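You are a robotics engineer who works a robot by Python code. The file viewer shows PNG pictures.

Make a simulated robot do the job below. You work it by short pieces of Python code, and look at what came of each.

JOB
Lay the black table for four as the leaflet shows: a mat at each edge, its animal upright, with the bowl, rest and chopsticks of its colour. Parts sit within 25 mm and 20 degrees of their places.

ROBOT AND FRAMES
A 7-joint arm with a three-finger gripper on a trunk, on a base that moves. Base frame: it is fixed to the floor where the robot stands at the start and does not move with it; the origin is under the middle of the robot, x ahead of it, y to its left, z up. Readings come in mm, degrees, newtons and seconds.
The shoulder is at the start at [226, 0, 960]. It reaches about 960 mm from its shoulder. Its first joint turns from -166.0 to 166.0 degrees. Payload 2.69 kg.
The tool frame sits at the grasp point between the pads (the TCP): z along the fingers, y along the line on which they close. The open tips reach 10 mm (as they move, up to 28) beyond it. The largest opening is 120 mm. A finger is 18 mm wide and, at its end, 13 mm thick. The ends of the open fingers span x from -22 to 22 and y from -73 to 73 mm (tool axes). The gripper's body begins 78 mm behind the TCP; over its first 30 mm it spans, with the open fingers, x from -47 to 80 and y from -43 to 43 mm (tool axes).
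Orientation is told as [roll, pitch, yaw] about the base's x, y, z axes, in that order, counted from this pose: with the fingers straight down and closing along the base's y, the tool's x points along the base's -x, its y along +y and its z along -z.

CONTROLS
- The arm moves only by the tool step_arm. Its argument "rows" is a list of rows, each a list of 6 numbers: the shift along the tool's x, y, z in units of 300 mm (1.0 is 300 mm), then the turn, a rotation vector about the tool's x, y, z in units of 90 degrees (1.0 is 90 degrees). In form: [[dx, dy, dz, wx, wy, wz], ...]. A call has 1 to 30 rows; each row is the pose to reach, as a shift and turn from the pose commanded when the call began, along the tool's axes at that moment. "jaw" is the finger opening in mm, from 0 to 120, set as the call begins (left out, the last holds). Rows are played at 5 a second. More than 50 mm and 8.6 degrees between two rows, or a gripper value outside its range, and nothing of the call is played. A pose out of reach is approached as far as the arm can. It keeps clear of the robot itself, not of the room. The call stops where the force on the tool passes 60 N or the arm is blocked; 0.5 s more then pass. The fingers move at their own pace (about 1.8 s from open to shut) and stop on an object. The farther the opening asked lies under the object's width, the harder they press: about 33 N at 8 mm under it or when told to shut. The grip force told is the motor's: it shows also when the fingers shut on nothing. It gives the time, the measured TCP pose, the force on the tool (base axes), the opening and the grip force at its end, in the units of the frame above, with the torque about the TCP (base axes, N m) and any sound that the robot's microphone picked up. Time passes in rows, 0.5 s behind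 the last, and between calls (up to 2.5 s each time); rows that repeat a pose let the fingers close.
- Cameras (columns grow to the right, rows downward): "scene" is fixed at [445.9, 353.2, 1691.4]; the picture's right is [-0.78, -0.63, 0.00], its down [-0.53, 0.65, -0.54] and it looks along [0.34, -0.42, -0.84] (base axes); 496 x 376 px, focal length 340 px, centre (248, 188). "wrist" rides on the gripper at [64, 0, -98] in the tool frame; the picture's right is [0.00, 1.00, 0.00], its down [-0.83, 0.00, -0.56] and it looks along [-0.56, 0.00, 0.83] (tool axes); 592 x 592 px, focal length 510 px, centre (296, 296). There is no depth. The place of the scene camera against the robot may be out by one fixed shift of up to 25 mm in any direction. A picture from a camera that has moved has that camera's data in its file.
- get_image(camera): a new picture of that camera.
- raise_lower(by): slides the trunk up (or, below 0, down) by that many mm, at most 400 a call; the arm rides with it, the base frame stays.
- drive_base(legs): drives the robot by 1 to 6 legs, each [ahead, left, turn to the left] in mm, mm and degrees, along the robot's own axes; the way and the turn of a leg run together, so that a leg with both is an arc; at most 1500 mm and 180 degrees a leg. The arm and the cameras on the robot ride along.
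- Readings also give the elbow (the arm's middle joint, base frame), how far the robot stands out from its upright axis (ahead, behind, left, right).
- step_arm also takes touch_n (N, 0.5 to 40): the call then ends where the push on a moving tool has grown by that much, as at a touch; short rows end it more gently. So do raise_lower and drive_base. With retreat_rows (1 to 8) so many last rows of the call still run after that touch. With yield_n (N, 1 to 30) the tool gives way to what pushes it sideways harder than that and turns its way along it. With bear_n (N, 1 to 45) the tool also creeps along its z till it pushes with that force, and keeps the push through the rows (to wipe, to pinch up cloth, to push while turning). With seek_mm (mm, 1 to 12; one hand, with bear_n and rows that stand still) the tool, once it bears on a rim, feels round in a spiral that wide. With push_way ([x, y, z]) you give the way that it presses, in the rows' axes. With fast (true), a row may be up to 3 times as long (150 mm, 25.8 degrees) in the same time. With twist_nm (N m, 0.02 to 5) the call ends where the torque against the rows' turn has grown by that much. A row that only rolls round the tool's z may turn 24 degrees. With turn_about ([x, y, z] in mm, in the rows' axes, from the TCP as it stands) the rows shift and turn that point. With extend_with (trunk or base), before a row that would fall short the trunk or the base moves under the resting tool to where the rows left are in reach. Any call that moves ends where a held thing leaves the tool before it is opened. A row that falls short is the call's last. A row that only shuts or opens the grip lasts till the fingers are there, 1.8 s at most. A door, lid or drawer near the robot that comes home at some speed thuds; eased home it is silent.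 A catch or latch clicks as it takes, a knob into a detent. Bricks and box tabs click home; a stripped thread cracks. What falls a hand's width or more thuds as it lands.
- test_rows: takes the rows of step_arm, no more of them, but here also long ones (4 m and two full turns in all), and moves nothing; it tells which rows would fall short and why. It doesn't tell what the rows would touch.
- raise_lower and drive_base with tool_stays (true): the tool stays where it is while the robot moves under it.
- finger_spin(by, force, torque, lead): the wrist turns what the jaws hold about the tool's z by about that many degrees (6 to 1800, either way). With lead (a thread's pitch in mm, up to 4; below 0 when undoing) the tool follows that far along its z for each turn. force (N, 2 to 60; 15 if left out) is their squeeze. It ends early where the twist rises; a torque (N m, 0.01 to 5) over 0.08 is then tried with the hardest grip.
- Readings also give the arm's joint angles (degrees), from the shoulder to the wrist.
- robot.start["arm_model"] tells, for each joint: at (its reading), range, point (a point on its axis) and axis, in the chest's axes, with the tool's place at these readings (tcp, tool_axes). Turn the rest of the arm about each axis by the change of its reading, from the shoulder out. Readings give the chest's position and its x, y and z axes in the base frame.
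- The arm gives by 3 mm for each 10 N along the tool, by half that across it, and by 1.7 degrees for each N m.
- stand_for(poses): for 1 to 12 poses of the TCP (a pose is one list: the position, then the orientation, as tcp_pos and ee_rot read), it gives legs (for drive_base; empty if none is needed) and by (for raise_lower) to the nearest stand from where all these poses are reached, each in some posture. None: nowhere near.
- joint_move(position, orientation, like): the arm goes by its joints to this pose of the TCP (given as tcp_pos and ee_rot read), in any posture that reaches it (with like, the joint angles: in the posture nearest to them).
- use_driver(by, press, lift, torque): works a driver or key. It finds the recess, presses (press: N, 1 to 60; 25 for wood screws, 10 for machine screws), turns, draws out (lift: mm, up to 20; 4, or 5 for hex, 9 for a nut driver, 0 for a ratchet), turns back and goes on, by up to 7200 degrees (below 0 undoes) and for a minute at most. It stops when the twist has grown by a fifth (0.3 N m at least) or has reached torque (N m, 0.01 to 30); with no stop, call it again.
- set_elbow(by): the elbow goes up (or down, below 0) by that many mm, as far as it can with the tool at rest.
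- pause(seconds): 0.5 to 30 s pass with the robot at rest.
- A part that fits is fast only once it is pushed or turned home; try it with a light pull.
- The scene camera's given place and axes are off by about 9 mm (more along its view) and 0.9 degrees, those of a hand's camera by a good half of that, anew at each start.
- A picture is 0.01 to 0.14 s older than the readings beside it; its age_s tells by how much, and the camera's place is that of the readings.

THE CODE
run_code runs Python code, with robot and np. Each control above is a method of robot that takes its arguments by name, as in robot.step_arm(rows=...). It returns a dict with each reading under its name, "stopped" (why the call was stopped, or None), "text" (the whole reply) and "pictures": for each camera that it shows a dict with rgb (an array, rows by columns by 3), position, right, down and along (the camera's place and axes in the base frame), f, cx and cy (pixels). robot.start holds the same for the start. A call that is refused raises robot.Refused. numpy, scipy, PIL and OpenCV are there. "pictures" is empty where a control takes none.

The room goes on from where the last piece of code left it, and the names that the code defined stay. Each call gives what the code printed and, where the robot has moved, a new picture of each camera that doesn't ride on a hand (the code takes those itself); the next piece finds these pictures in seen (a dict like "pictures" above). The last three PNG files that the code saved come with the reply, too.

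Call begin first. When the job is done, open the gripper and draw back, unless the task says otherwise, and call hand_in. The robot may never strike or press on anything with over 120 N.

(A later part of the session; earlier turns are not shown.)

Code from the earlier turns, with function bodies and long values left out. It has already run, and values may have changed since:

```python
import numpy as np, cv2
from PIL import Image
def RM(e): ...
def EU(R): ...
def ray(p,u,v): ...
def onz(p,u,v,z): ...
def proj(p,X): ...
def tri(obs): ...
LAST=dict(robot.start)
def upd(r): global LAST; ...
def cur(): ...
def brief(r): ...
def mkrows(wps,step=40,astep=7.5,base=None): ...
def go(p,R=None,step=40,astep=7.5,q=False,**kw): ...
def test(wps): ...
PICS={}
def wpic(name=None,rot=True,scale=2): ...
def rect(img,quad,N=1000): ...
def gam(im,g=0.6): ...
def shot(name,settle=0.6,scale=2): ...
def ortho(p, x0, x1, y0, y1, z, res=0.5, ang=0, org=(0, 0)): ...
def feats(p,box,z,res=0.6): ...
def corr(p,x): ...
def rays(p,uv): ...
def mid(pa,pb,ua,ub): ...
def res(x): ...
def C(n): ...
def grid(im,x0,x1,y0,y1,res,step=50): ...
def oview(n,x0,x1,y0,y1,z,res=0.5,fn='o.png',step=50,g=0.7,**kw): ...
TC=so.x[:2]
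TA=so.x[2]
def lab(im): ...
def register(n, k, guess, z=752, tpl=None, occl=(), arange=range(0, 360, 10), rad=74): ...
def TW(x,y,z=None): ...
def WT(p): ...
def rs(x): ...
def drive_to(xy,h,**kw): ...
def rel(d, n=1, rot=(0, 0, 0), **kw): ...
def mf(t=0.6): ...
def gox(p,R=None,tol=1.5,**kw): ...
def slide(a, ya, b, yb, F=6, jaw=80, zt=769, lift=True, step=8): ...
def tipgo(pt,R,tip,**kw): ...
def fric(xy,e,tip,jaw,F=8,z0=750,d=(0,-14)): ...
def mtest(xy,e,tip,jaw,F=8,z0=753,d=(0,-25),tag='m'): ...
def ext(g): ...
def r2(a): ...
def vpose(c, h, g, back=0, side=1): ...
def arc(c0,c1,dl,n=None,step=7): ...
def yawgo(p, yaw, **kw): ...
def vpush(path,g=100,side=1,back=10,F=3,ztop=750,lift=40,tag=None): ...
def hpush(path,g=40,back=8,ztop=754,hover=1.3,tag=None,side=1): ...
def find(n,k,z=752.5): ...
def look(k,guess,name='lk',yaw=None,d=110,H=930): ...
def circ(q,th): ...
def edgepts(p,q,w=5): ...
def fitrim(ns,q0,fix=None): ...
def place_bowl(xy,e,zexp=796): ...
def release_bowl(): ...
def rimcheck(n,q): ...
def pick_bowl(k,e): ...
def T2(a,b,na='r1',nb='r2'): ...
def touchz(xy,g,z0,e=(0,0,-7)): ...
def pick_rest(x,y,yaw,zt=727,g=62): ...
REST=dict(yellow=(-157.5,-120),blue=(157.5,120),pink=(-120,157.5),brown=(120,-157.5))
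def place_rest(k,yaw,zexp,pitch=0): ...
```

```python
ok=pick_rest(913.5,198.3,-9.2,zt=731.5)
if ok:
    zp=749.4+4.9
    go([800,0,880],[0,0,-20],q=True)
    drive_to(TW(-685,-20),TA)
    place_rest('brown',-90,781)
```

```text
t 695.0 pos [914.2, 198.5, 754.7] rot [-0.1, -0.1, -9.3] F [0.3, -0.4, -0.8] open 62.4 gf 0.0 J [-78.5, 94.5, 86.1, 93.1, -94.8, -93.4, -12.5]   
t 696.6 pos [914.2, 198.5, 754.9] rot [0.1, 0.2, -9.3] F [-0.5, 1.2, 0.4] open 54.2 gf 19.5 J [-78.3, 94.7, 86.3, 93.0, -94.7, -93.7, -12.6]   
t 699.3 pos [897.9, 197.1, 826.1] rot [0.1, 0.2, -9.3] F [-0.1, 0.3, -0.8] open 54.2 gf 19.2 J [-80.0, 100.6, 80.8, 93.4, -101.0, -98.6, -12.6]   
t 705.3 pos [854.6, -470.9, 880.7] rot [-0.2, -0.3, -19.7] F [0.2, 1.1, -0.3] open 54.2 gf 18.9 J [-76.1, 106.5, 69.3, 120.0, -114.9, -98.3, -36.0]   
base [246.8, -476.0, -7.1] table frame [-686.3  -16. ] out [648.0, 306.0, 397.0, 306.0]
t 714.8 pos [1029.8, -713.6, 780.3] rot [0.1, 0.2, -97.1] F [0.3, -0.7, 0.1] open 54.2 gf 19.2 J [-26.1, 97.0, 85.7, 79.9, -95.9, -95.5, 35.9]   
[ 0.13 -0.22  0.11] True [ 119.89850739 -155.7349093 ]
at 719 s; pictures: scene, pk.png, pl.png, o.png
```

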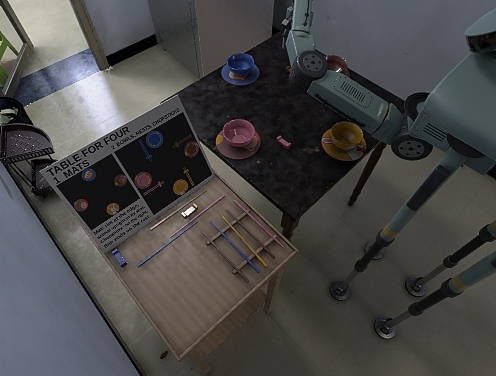

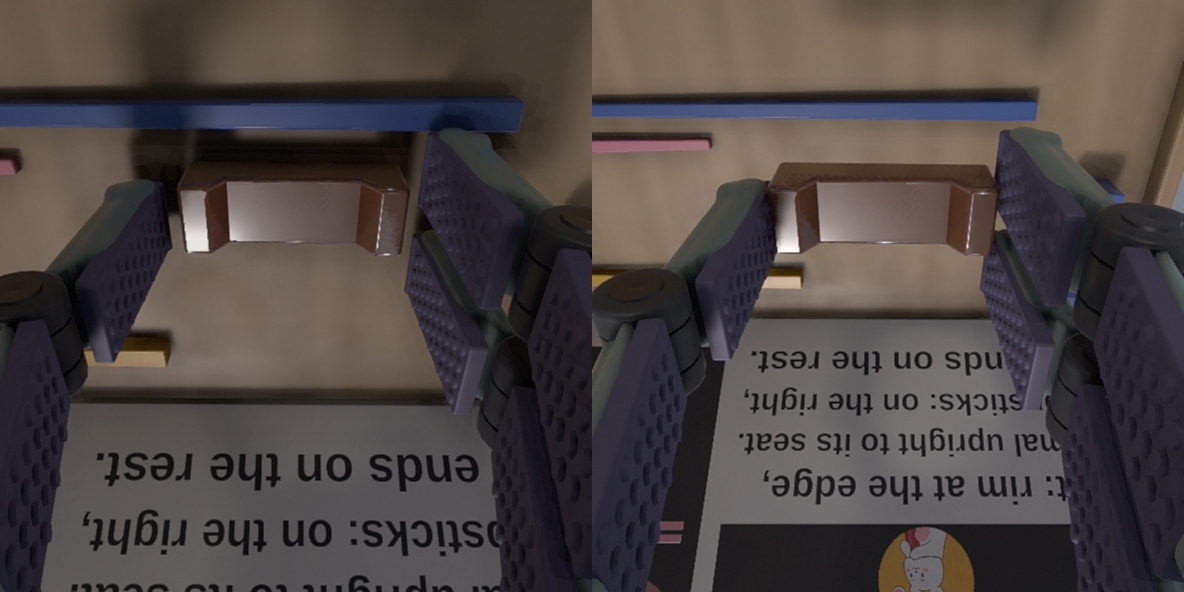

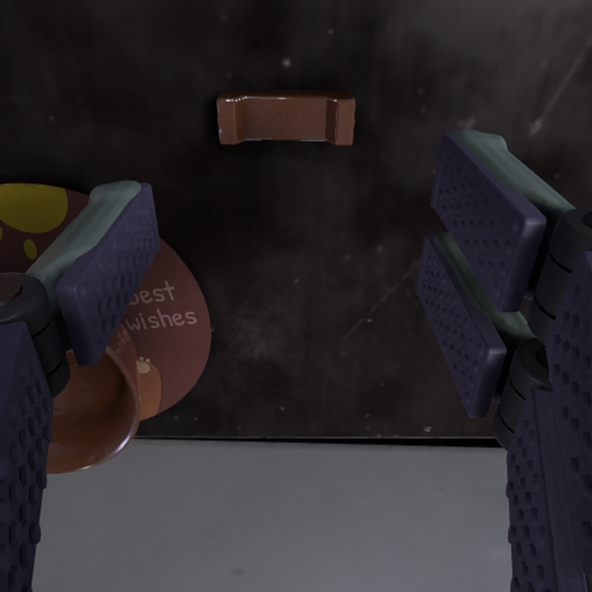

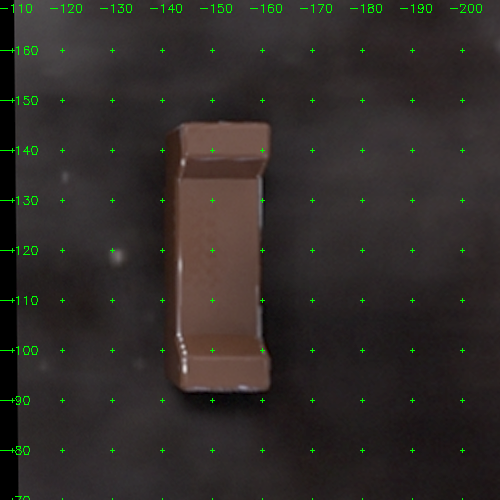

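```python
go(TW(-130,0,900),[0,0,-20],q=True)
drive_to([200,0],-7)
go([860,230,860],[0,0,40],q=True);go([935,270,810],[0,0,79.3],q=True,jaw=60);gox([956.3,270,782],[0,0,79.3],tol=0.8);shot('r3');brief(LAST)
oview('r3',900,1020,220,320,739.5,0.12,step=10)
```

```text
t 726.3 pos [752.2, -62.0, 898.0] rot [-0.1, 0.1, -20.4] F [-0.2, -0.9, 0.5] open 68.3 gf 0.1 J [-73.0, 110.0, 63.3, 127.3, -122.3, -97.5, -48.1]   
base [204.4, -4.2, -7.3] table frame [-786.3  447. ] out [600.0, 306.0, 379.0, 306.0]
t 732.5 pos [955.8, 269.9, 781.6] rot [0.0, 0.0, 79.3] F [-0.5, 1.0, -0.4] open 60.4 gf 0.0 J [-75.3, 101.5, 91.5, 75.2, -101.6, -91.5, -86.6]
at 732 s; pictures: scene, r3.png, o.png
```

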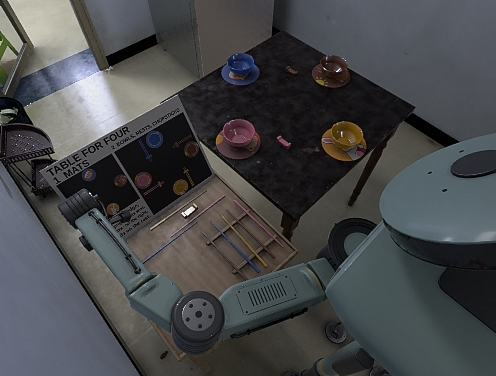

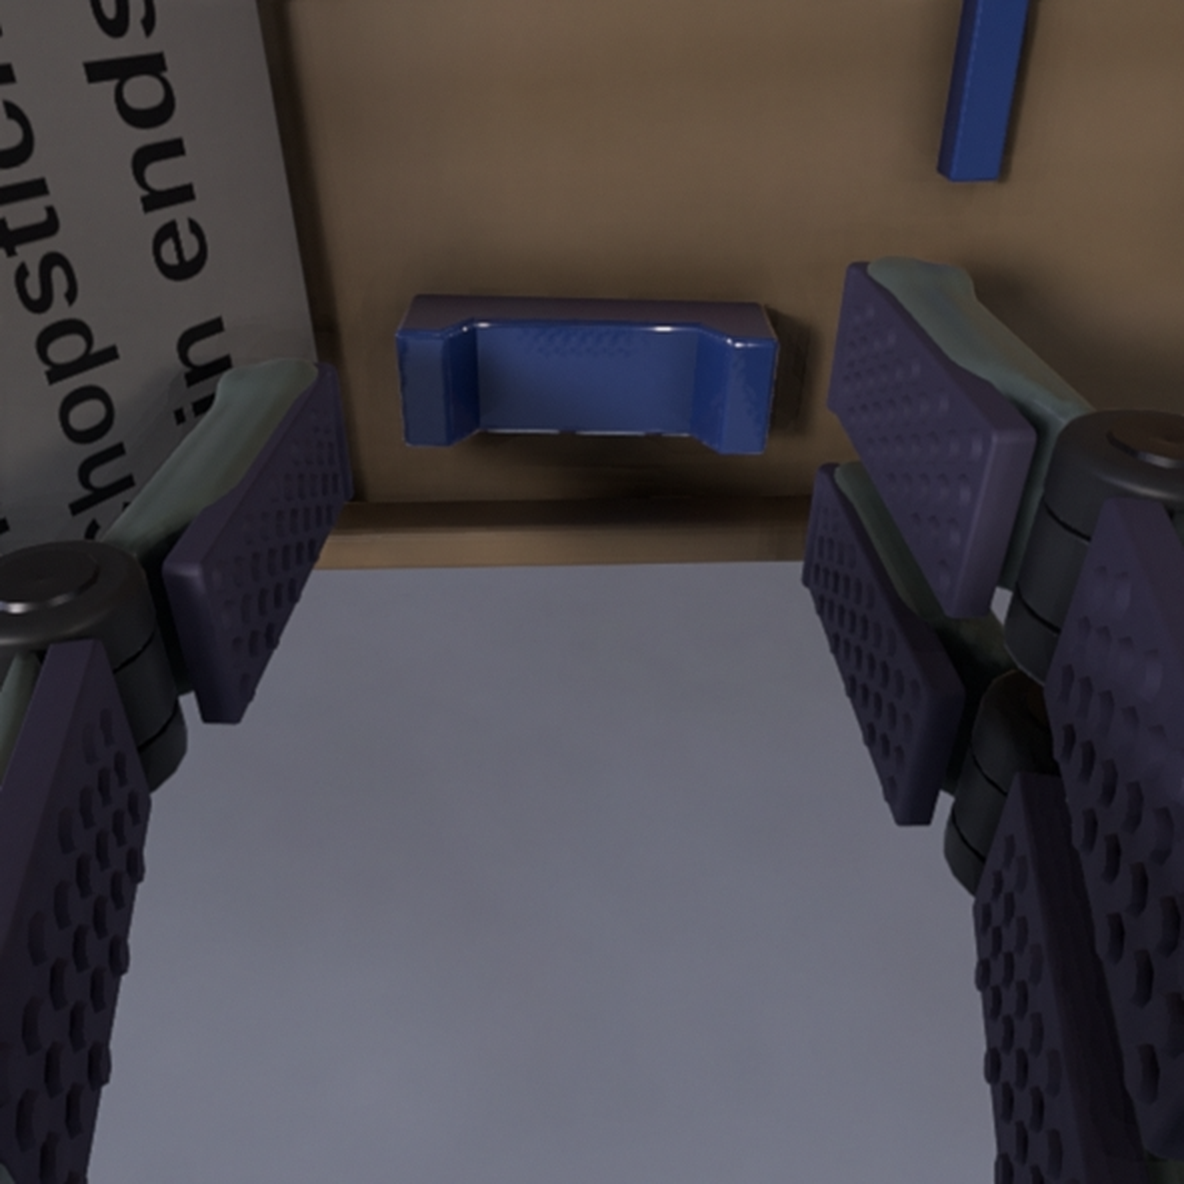

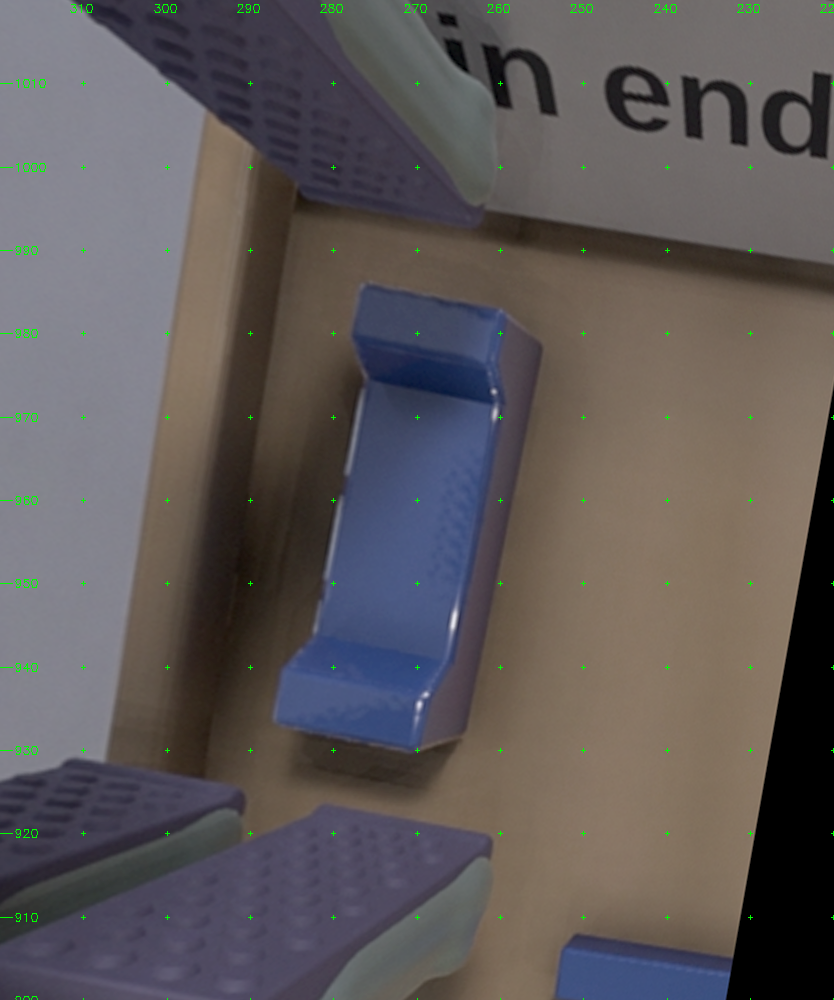

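```python
ok=pick_rest(956.8,271.2,79.3,zt=732,g=60)
if ok:
    go([850,200,860],[0,0,40],q=True);go([800,0,880],[0,0,-10],q=True)
    drive_to(TW(-685,30),TA)
    place_rest('blue',0,780.5)
```

```text
t 739.7 pos [956.1, 271.3, 756.4] rot [0.0, 0.0, 79.3] F [0.2, -0.2, 0.1] open 60.4 gf 0.0 J [-75.8, 99.6, 93.0, 76.3, -100.1, -89.3, -86.9]   
t 741.3 pos [956.3, 271.2, 756.3] rot [0.0, 0.0, 79.3] F [0.1, 0.2, 1.1] open 54.1 gf 19.4 J [-75.8, 99.6, 93.0, 76.3, -100.1, -89.3, -86.9]   
t 743.9 pos [939.2, 271.0, 824.8] rot [-0.1, 0.2, 79.2] F [-0.1, 0.2, -0.9] open 54.1 gf 19.2 J [-77.7, 104.5, 88.6, 77.1, -103.9, -94.4, -86.9]   
t 751.3 pos [851.1, -423.1, 879.2] rot [-0.2, 0.4, -9.9] F [-0.8, -0.3, -0.3] open 54.1 gf 18.7 J [-77.5, 106.2, 68.6, 120.9, -115.6, -99.1, -45.8]   
base [253.0, -431.8, -7.0] table frame [-685.6   28.6] out [642.0, 306.0, 400.0, 306.0]
t 761.0 pos [1101.2, -444.3, 781.5] rot [0.0, 0.0, -7.2] F [0.8, 0.9, -0.1] open 54.1 gf 18.8 J [-44.7, 98.7, 88.7, 71.3, -97.9, -93.9, -26.9]   
[-0.19  0.04 -0.13] True [157.70122626 120.2929959 ]
at 766 s; pictures: scene, pk.png, pl.png, o.png
```

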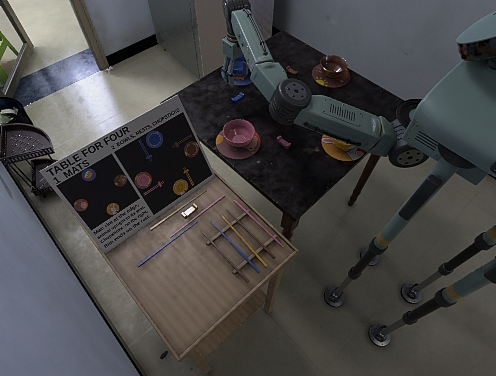

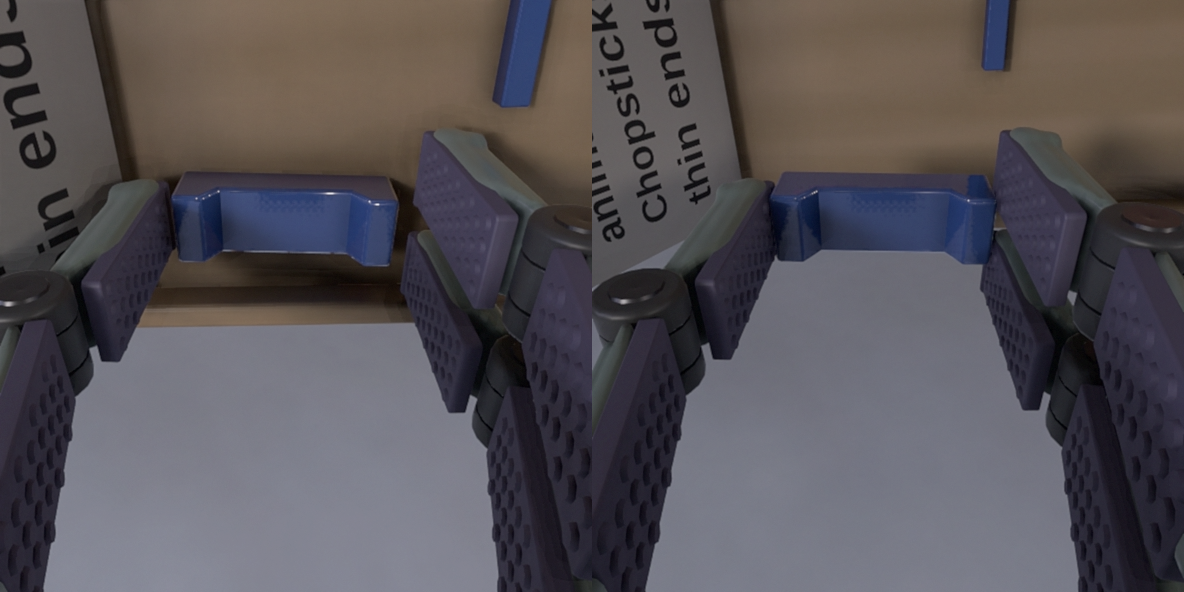

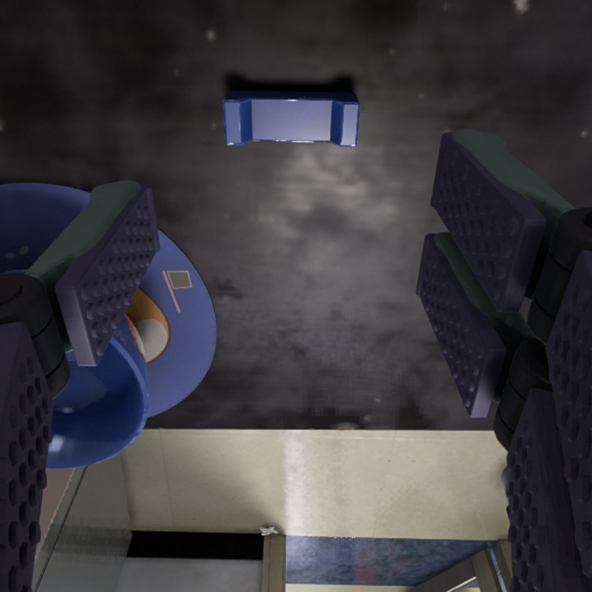

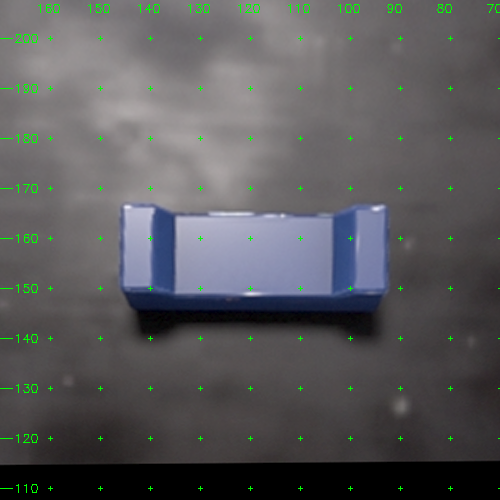

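```python
go(TW(-130,30,920),[0,0,-10],q=True)
drive_to([200,-110],-7)
go([660,10,960],[0,0,-8],jaw=120);shot('s1')
oview('s1',560,1000,-130,280,733,0.4,fn='o1.png')
gox([865,40,815],[0,0,-8],jaw=100);shot('r3',scale=1)
oview('r3',850,970,-40,110,739.5,0.15,step=10)
```

```text
t 770.9 pos [752.1, -178.2, 919.0] rot [-0.1, -0.2, -9.8] F [0.5, -0.4, 0.4] open 68.4 gf 0.1 J [-70.5, 110.3, 60.6, 125.1, -123.8, -100.0, -60.4]   
base [205.2, -111.9, -7.2] table frame [-772.3  340.2] out [600.0, 306.0, 371.0, 306.0]
t 772.6 pos [659.4, 8.1, 960.3] rot [-0.3, 0.0, -8.2] F [0.6, -0.3, -0.2] open 119.8 gf 0.0 J [-109.8, 107.3, 49.1, 127.1, -130.7, -108.6, -29.6]
at 776 s; pictures: scene, o1.png, r3.png, o.png
```

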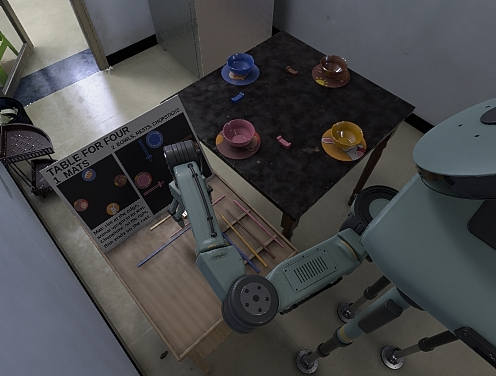

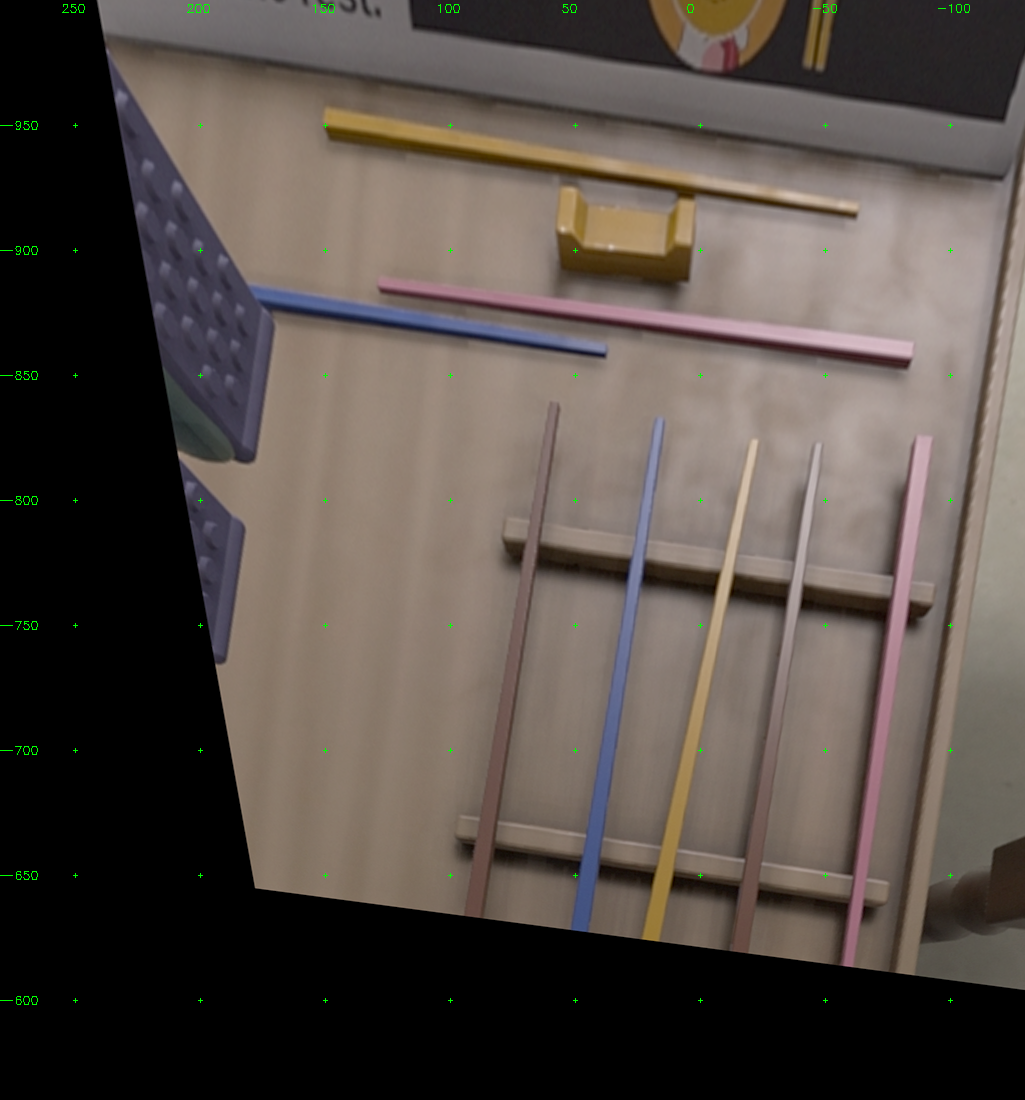

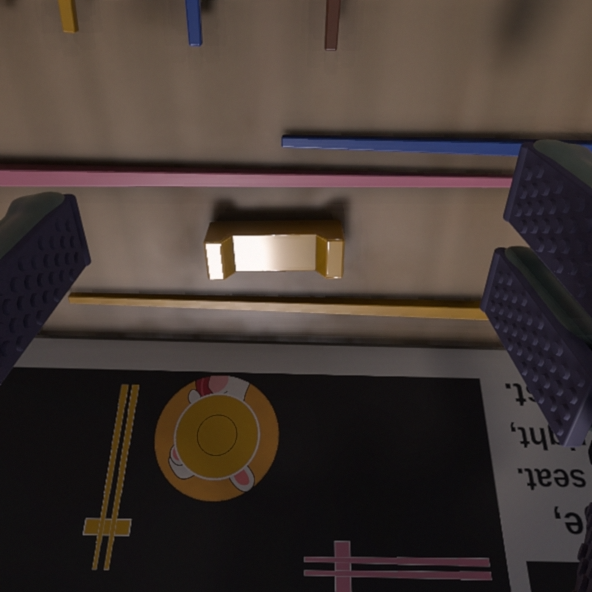

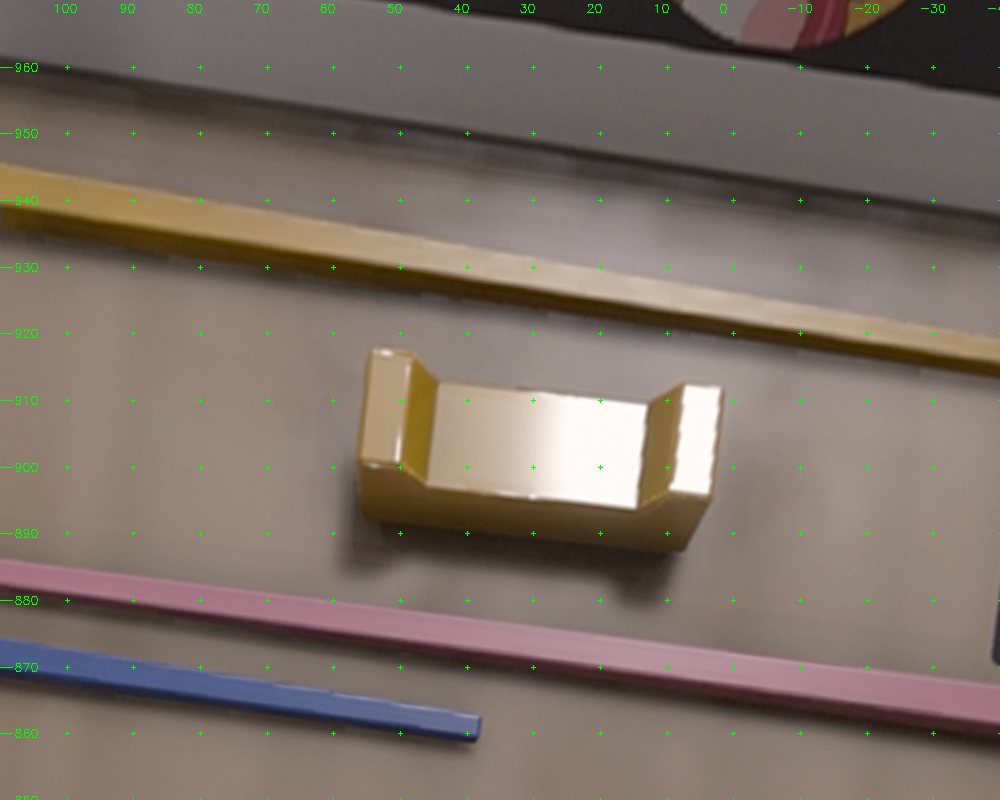

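```python
ok=pick_rest(906.8,29,-6,zt=731)
if ok:
    go([820,-100,880],[0,0,-7],q=True);go([790,-400,880],[0,0,-7],q=True)
    place_rest('yellow',0,780)
```

```text
t 783.7 pos [907.2, 30.0, 754.4] rot [0.2, -0.3, -6.4] F [-0.6, 0.8, -0.5] open 61.8 gf 0.1 J [-77.8, 97.6, 87.1, 101.6, -97.8, -91.0, -24.8]   
t 785.4 pos [907.2, 30.1, 754.4] rot [0.2, -0.3, -6.4] F [0.4, -0.5, -0.6] open 53.9 gf 19.3 J [-77.8, 97.6, 87.1, 101.6, -97.8, -91.0, -24.7]   
t 788.0 pos [893.4, 27.9, 824.6] rot [0.2, -0.3, -6.4] F [1.3, 0.7, 0.5] open 53.9 gf 18.7 J [-79.5, 102.8, 81.1, 101.6, -104.2, -95.6, -24.6]   
t 800.2 pos [759.9, -643.5, 781.1] rot [-0.2, -0.1, -6.7] F [-0.6, -0.8, -0.3] open 53.9 gf 19.4 J [10.8, 103.6, 93.8, 77.0, -104.0, -89.2, -87.6]   
[0.06 0.27 0.29] True [-156.56528166 -119.29601053]
at 804 s; pictures: scene, pk.png, pl.png, o.png
```

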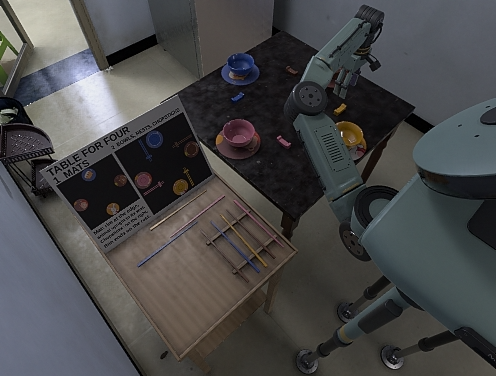

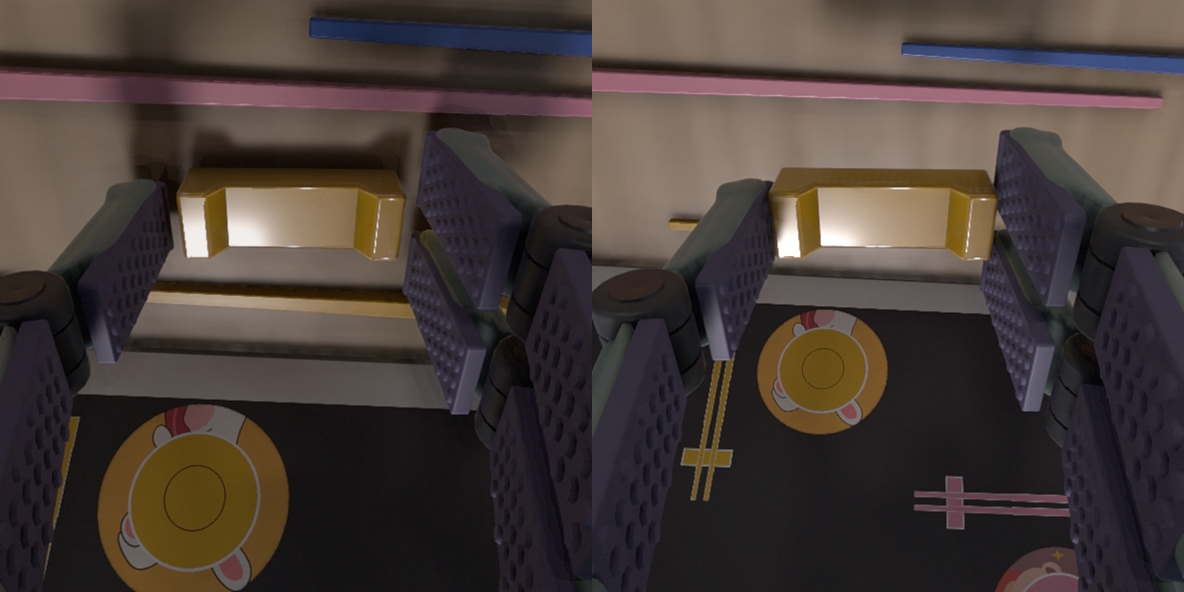

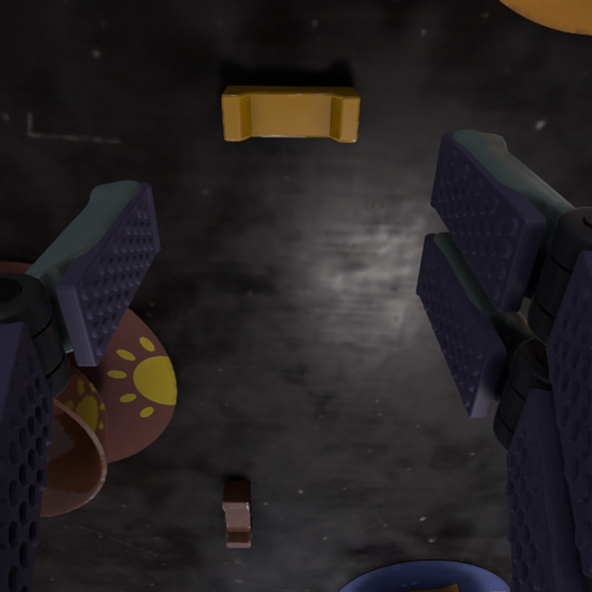

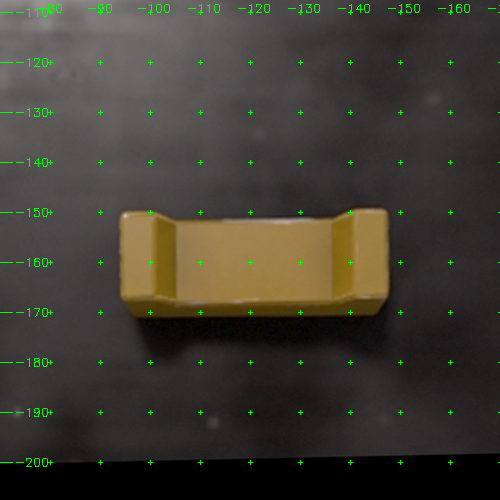

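```python
go([790,-400,900],[0,0,-7],q=True);go([720,-130,930],[0,0,81],jaw=120);shot('s2')
go([740,130,930],[0,0,-10],q=True);go([760,110,930],[0,0,-99]);shot('s3')
```

```text
t 809.1 pos [721.3, -131.6, 931.1] rot [0.1, -0.3, 80.9] F [0.6, 0.6, 0.0] open 120.3 gf 0.1 J [-82.6, 111.8, 56.2, 128.6, -128.4, -100.2, -144.0]   
t 815.9 pos [758.5, 109.6, 930.8] rot [-0.2, -0.2, -98.9] F [0.5, -0.1, -0.5] open 120.3 gf 0.1 J [-102.7, 108.2, 65.9, 108.3, -115.9, -105.8, 78.7]
at 816 s; pictures: scene, s2.png, s3.png
```

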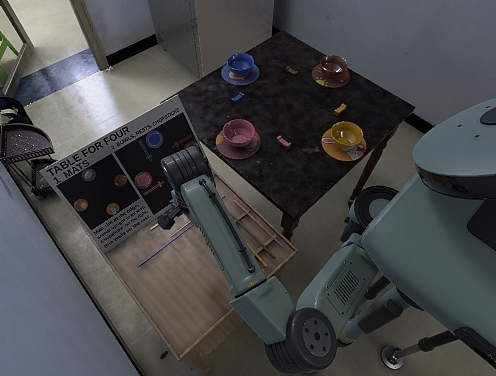

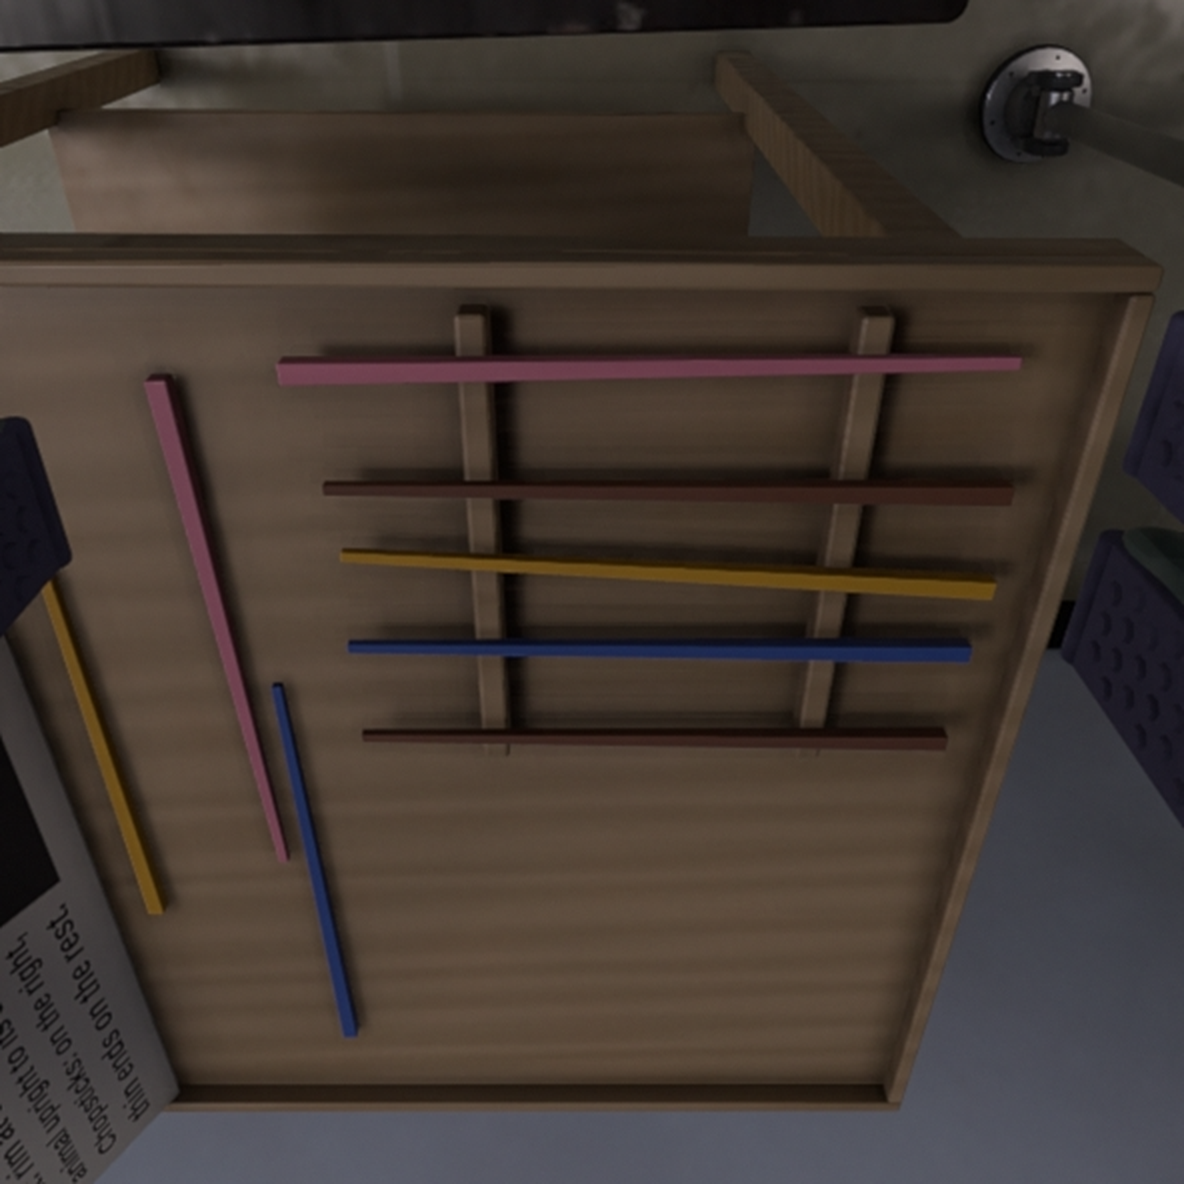

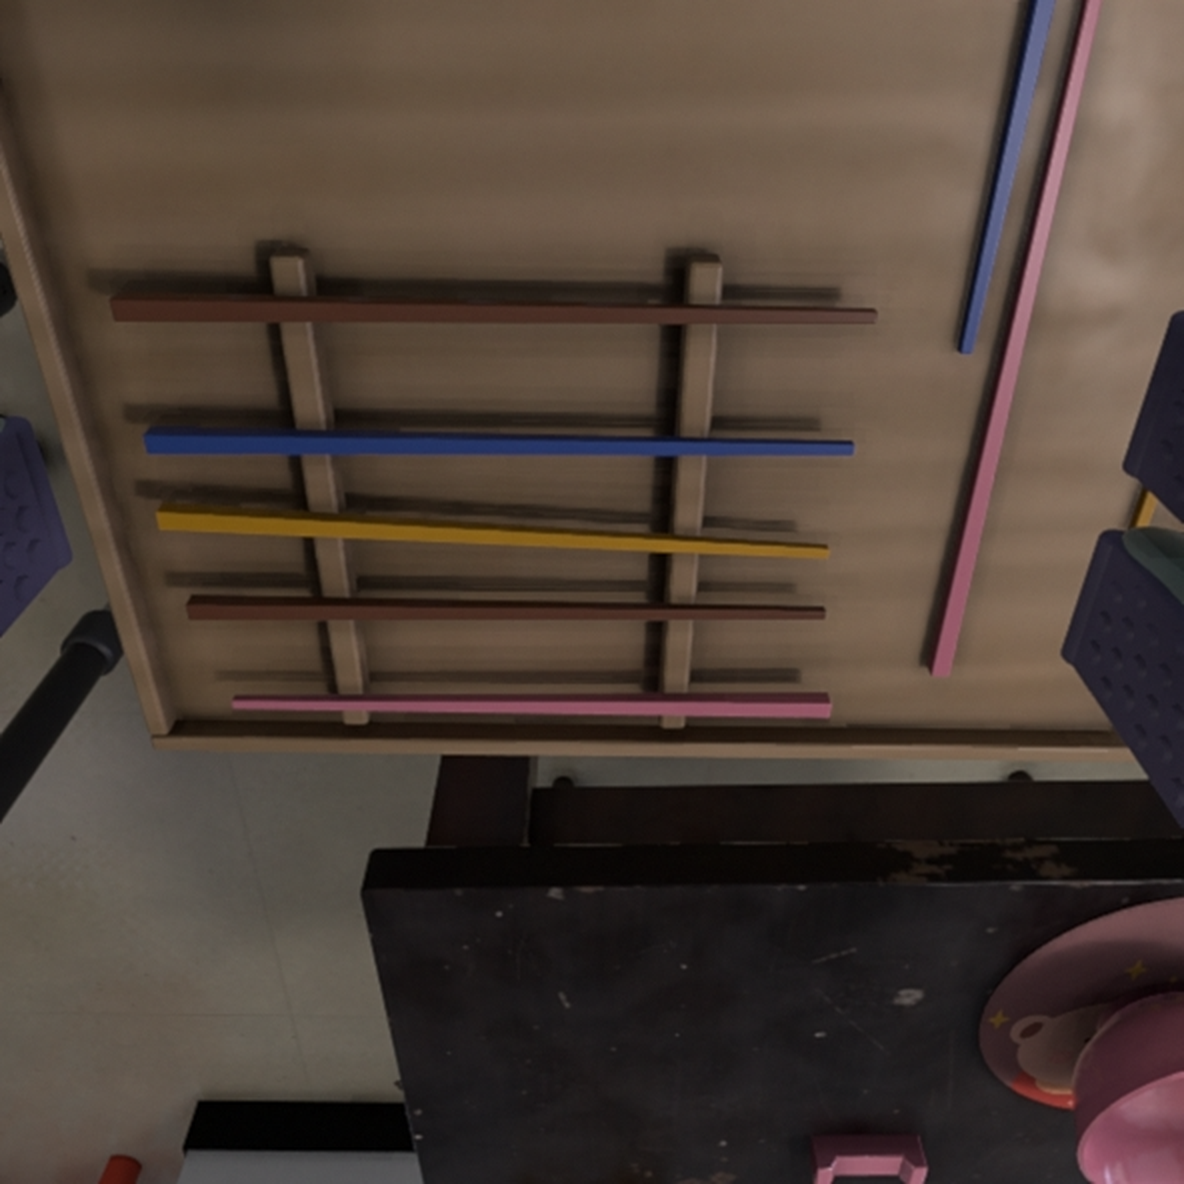

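```python
ends=dict(brown1=[((946,739),(113,308)),((363,735),(877,316))],blue1=[((970,653),(146,441)),((349,647),(853,448))],yellow1=[((994,590),(158,517)),((342,555),(829,552))],
 brown2=[((1012,493),(189,607)),((324,488),(825,612))],pink1=[((279,371),(830,706)),((1020,363),(233,703))])
ST={}
for k,(a,b) in ends.items():
    A,ea=T2(*a,'s2','s3');B,eb=T2(*b,'s2','s3');ST[k]=(A,B);print(k,A,B,np.linalg.norm(A-B).round(1),np.degrees(np.arctan2(*(B-A)[1::-1])).round(1),ea[0],eb[0])
print('pink2 thick',T2((160,378),(940,672),'s2','s3'),'blue2 thin',T2((278,686),(965,351),'s2','s3'))
print('bar',T2((890,316),(345,726),'s2','s3'),T2((456,316),(685,729),'s2','s3'))
print('wall corner',T2((1162,270),(154,750),'s2','s3'),T2((1128,294),(176,736),'s2','s3'))
for k,(u,v) in dict(pink2thin=(283,858),blue2thick=(349,1032),yel2thick=(155,908)).items(): print(k,onz(C('s2'),u/2,v/2,727).round(1))
```

```text
brown1 [617.5  91.9 738.2] [835.6  58.5 736.7] 220.6 -8.7 [-0.1, -0.0] [-1.0, 0.2]
blue1 [611.4  50.9 739.3] [828.8  17.2 737.2] 220.0 -8.8 [-0.4, -0.1] [-0.7, 0.1]
yellow1 [605.   24.6 739.5] [820.7 -20.2 737. ] 220.3 -11.7 [-0.6, -0.1] [-1.0, 0.1]
brown2 [601.4 -11.7 738.2] [819.4 -45.1 736.3] 220.6 -8.7 [-0.8, -0.2] [-0.7, 0.1]
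pink1 [820.2 -86.  738.5] [602.1 -55.5 737.6] 220.2 172.0 [-0.5, 0.1] [-0.6, -0.1]
pink2 thick (array([862.6, -85.2, 726.5]), [[-1.5, 0.2], [-1.2, -0.3]]) blue2 thin (array([865.4,  39.4, 725.2]), [[-0.7, 0.1], [-0.8, -0.1]])
bar (array([639.3, -74.4, 734.6]), [[0.2, 0.0], [0.2, -0.0]]) (array([765.8, -93.3, 734.5]), [[-1.5, 0.0], [-1.1, -0.1]])
wall corner (array([562.6, -76.3, 734.3]), [[0.2, 0.0], [0.1, -0.0]]) (array([572.3, -70.9, 734.2]), [[-1.8, -0.3], [-1.3, 0.4]])
pink2thin [891.6 129.1 727. ]
blue2thick [898.7 255.1 727. ]
yel2thick [958.1 151.8 727. ]
at 816 s; pictures: none, as the robot has not moved
```

```python
ST['blue2']=(np.array([898.7,255.5,726.5]),np.array([865.4,38.5,725.2]))
ST['pink2']=(np.array([862.0,-86.5,726.5]),np.array([891.6,130.5,725.2]))
ST['yellow2']=(np.array([958.5,152.5,726.5]),np.array([922.5,-64,725.2]))
p=C('j6');print('tool midline in picture',proj(p,p['tcp']+p['R']@np.array([[0,0,22.],[9,0,22],[0,0,0]]).T.T@np.eye(3) if False else p['tcp']+(p['R']@np.array([[0,0,22.],[9,0,22],[0,0,0]]).T).T))
def stickfit(pic,A,B,ztop,W=14,show=None,srange=(10,210)):
    p=C(pic);A=np.array(A[:2],float);B=np.array(B[:2],float);d=(B-A)/np.linalg.norm(B-A);n=np.array([-d[1],d[0]])
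    ss=np.arange(srange[0],srange[1],2.);ts=np.arange(-W,W+0.01,0.1)
    zz=ztop(ss) if callable(ztop) else ztop+0*ss
    P=np.zeros((len(ss),len(ts),3));P[...,:2]=A+ss[:,None,None]*d+ts[None,:,None]*n;P[...,2]=zz[:,None]
    uv=(proj(p,P)-0.5).astype(np.float32);ok=((uv>3)&(uv<588)).all((1,2))
    I=cv2.cvtColor(gam(p['rgb']),cv2.COLOR_RGB2LAB).astype(np.float32)*np.float32([0.5,1,1])
    V=cv2.GaussianBlur(cv2.remap(I,uv[...,0],uv[...,1],cv2.INTER_LINEAR),(0,0),sigmaX=2.5,sigmaY=0.01)
    G=np.zeros(V.shape[:2],np.float32);G[:,4:-4]=np.minimum(np.linalg.norm(V[:,8:]-V[:,:-8],axis=2),12)
    w=7-3*ss/220;best=[]
    ii=np.where(ok)[0];sm=ss[ii].mean()
    for a in np.arange(-0.05,0.0501,0.002):
        c=np.arange(-W+7,W-7,0.1)[:,None]+a*(ss[ii]-sm)[None]
        sc=0
        for sg in (-1,1):
            j=np.clip(np.round((c+sg*w[ii]/2+W)/0.1).astype(int),0,len(ts)-1);sc=sc+np.sqrt(G[ii[None],j]).mean(1)
        j=sc.argmax();best.append((sc[j],a,-W+7+0.1*j))
    sc,a,c=max(best);A2=A+n*(c-a*sm);B2=A+d*220+n*(c+a*(220-sm))
    if show:
        im=gam(p['rgb'],0.75).copy()
        for s_ in range(0,221,10):
            for sg in (-1,1):
                X=A2+(B2-A2)*s_/220+n*sg*(3.5-1.5*s_/220);z=ztop(np.array(s_)) if callable(ztop) else ztop
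                u,v=proj(p,[X[0],X[1],z]);cv2.circle(im,(int(u),int(v)),1,(0,255,0),-1)
        Image.fromarray(im).save(show)
    print('stickfit score %.2f offset %.1f angle %.2f rows %d'%(sc,c,np.degrees(a),len(ii)))
    return A2,B2,sc
SG=95.
def hover_stick(k,flip):
    A,B=ST[k];d=(B-A)[:2]/np.linalg.norm((B-A)[:2]);G=A[:2]+d*SG;yaw=np.degrees(np.arctan2(d[1],d[0]))+(180 if flip else 0)
    yawgo(np.array([G[0],G[1],860]),yaw,jaw=50);gox([G[0],G[1],A[2]+75],[0,0,yaw],tol=1);shot('h',scale=1)
    A2,B2,sc=stickfit('h',A,B,lambda s:A[2]+3.5-s*3/220,show='h.png')
    ST[k]=(np.r_[A2,A[2]],np.r_[B2,B[2]]);brief(LAST);return sc
go([740,50,900],[0,0,-50],q=True)
hover_stick('yellow1',False)
```

```text
tool midline in picture [[286.16641579 219.69658106]
 [286.16997611 186.36737633]
 [284.68338489 261.94667557]]
stickfit score 6.54 offset -0.8 angle 0.00 rows 79
t 823.0 pos [698.2, 5.0, 814.4] rot [-0.2, -0.2, -11.6] F [-0.1, -1.0, -0.2] open 49.7 gf 0.0 J [-108.8, 106.8, 73.1, 137.1, -113.7, -88.5, -26.0]
at 823 s; pictures: scene, h.png
```

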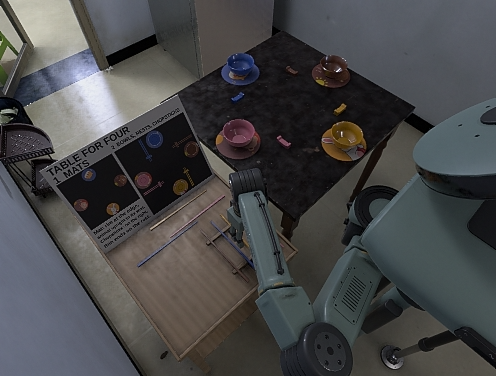

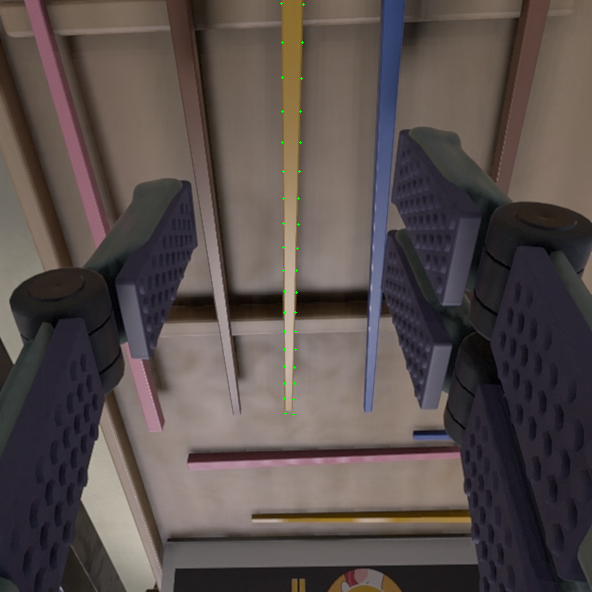

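```python
for n,p in PICS.items():
    if 'tcp' in p and n[0] in 'jrshgck':
        q=C(n);print(n,(p['R'].T@(p['position']-p['tcp'])).round(1),proj(q,p['tcp']+p['R']@np.array([0,0,22.])).round(1))
p=PICS['h'];Image.fromarray(gam(p['rgb'][110:290,150:440])).resize((1450,900),Image.LANCZOS).save('f.png')
```

```text
c0 [ 64.1  -1.3 -98.2] [297.2 219.3]
c1 [ 64.1   0.6 -96.5] [290.1 221. ]
c2 [ 64.    0.5 -97.3] [290.6 219.7]
c3 [ 62.8  -0.2 -97.7] [293.7 214.9]
c4 [ 65.1   0.9 -96.8] [289.2 224.4]
c5 [ 64.1   0.4 -97.1] [291.2 220.2]
j40 [ 63.    0.2 -97.6] [291.6 215.4]
j20 [ 63.8   0.5 -96.8] [289.9 219.3]
j6 [ 64.7   1.5 -98.8] [286.2 219.7]
k1 [ 63.6  -0.2 -99.2] [293.1 214. ]
k2 [ 64.    0.1 -97.9] [293.2 218.4]
g0 [ 64.3   0.3 -98. ] [290.4 219.5]
g1 [ 66.7   0.2 -97.9] [290.3 227.3]
g2 [ 64.8   1.9 -98.2] [285.9 221.1]
g3 [ 63.5   0.8 -97.4] [290.6 216.1]
g4 [ 63.    1.8 -97.8] [285.2 214.8]
g5 [ 65.4  -0.5 -96.3] [293.8 225.7]
k3 [ 62.8   0.8 -97. ] [289.3 214.5]
r1 [ 65.1   1.4 -97.3] [285.9 223.2]
r2 [ 64.1   1.  -97.7] [289.3 219.7]
r3 [ 64.3   1.2 -97.8] [288.8 219.7]
rest_pink [ 66.3   0.6 -95.6] [290.6 231. ]
rest_brown [ 65.1   0.4 -95.8] [290.8 225.7]
rest_blue [ 63.4  -1.1 -97.3] [297.  216.8]
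s1 [ 63.1   2.4 -98.2] [283.  213.7]
rest_yellow [ 62.9  -1.3 -97.1] [296.8 216. ]
s2 [ 62.4   1.1 -97. ] [288.4 213.4]
s3 [ 65.    1.2 -98.4] [288.  222.2]
h [ 65.    0.3 -97.4] [291.1 223. ]
at 823 s; pictures: f.png
```

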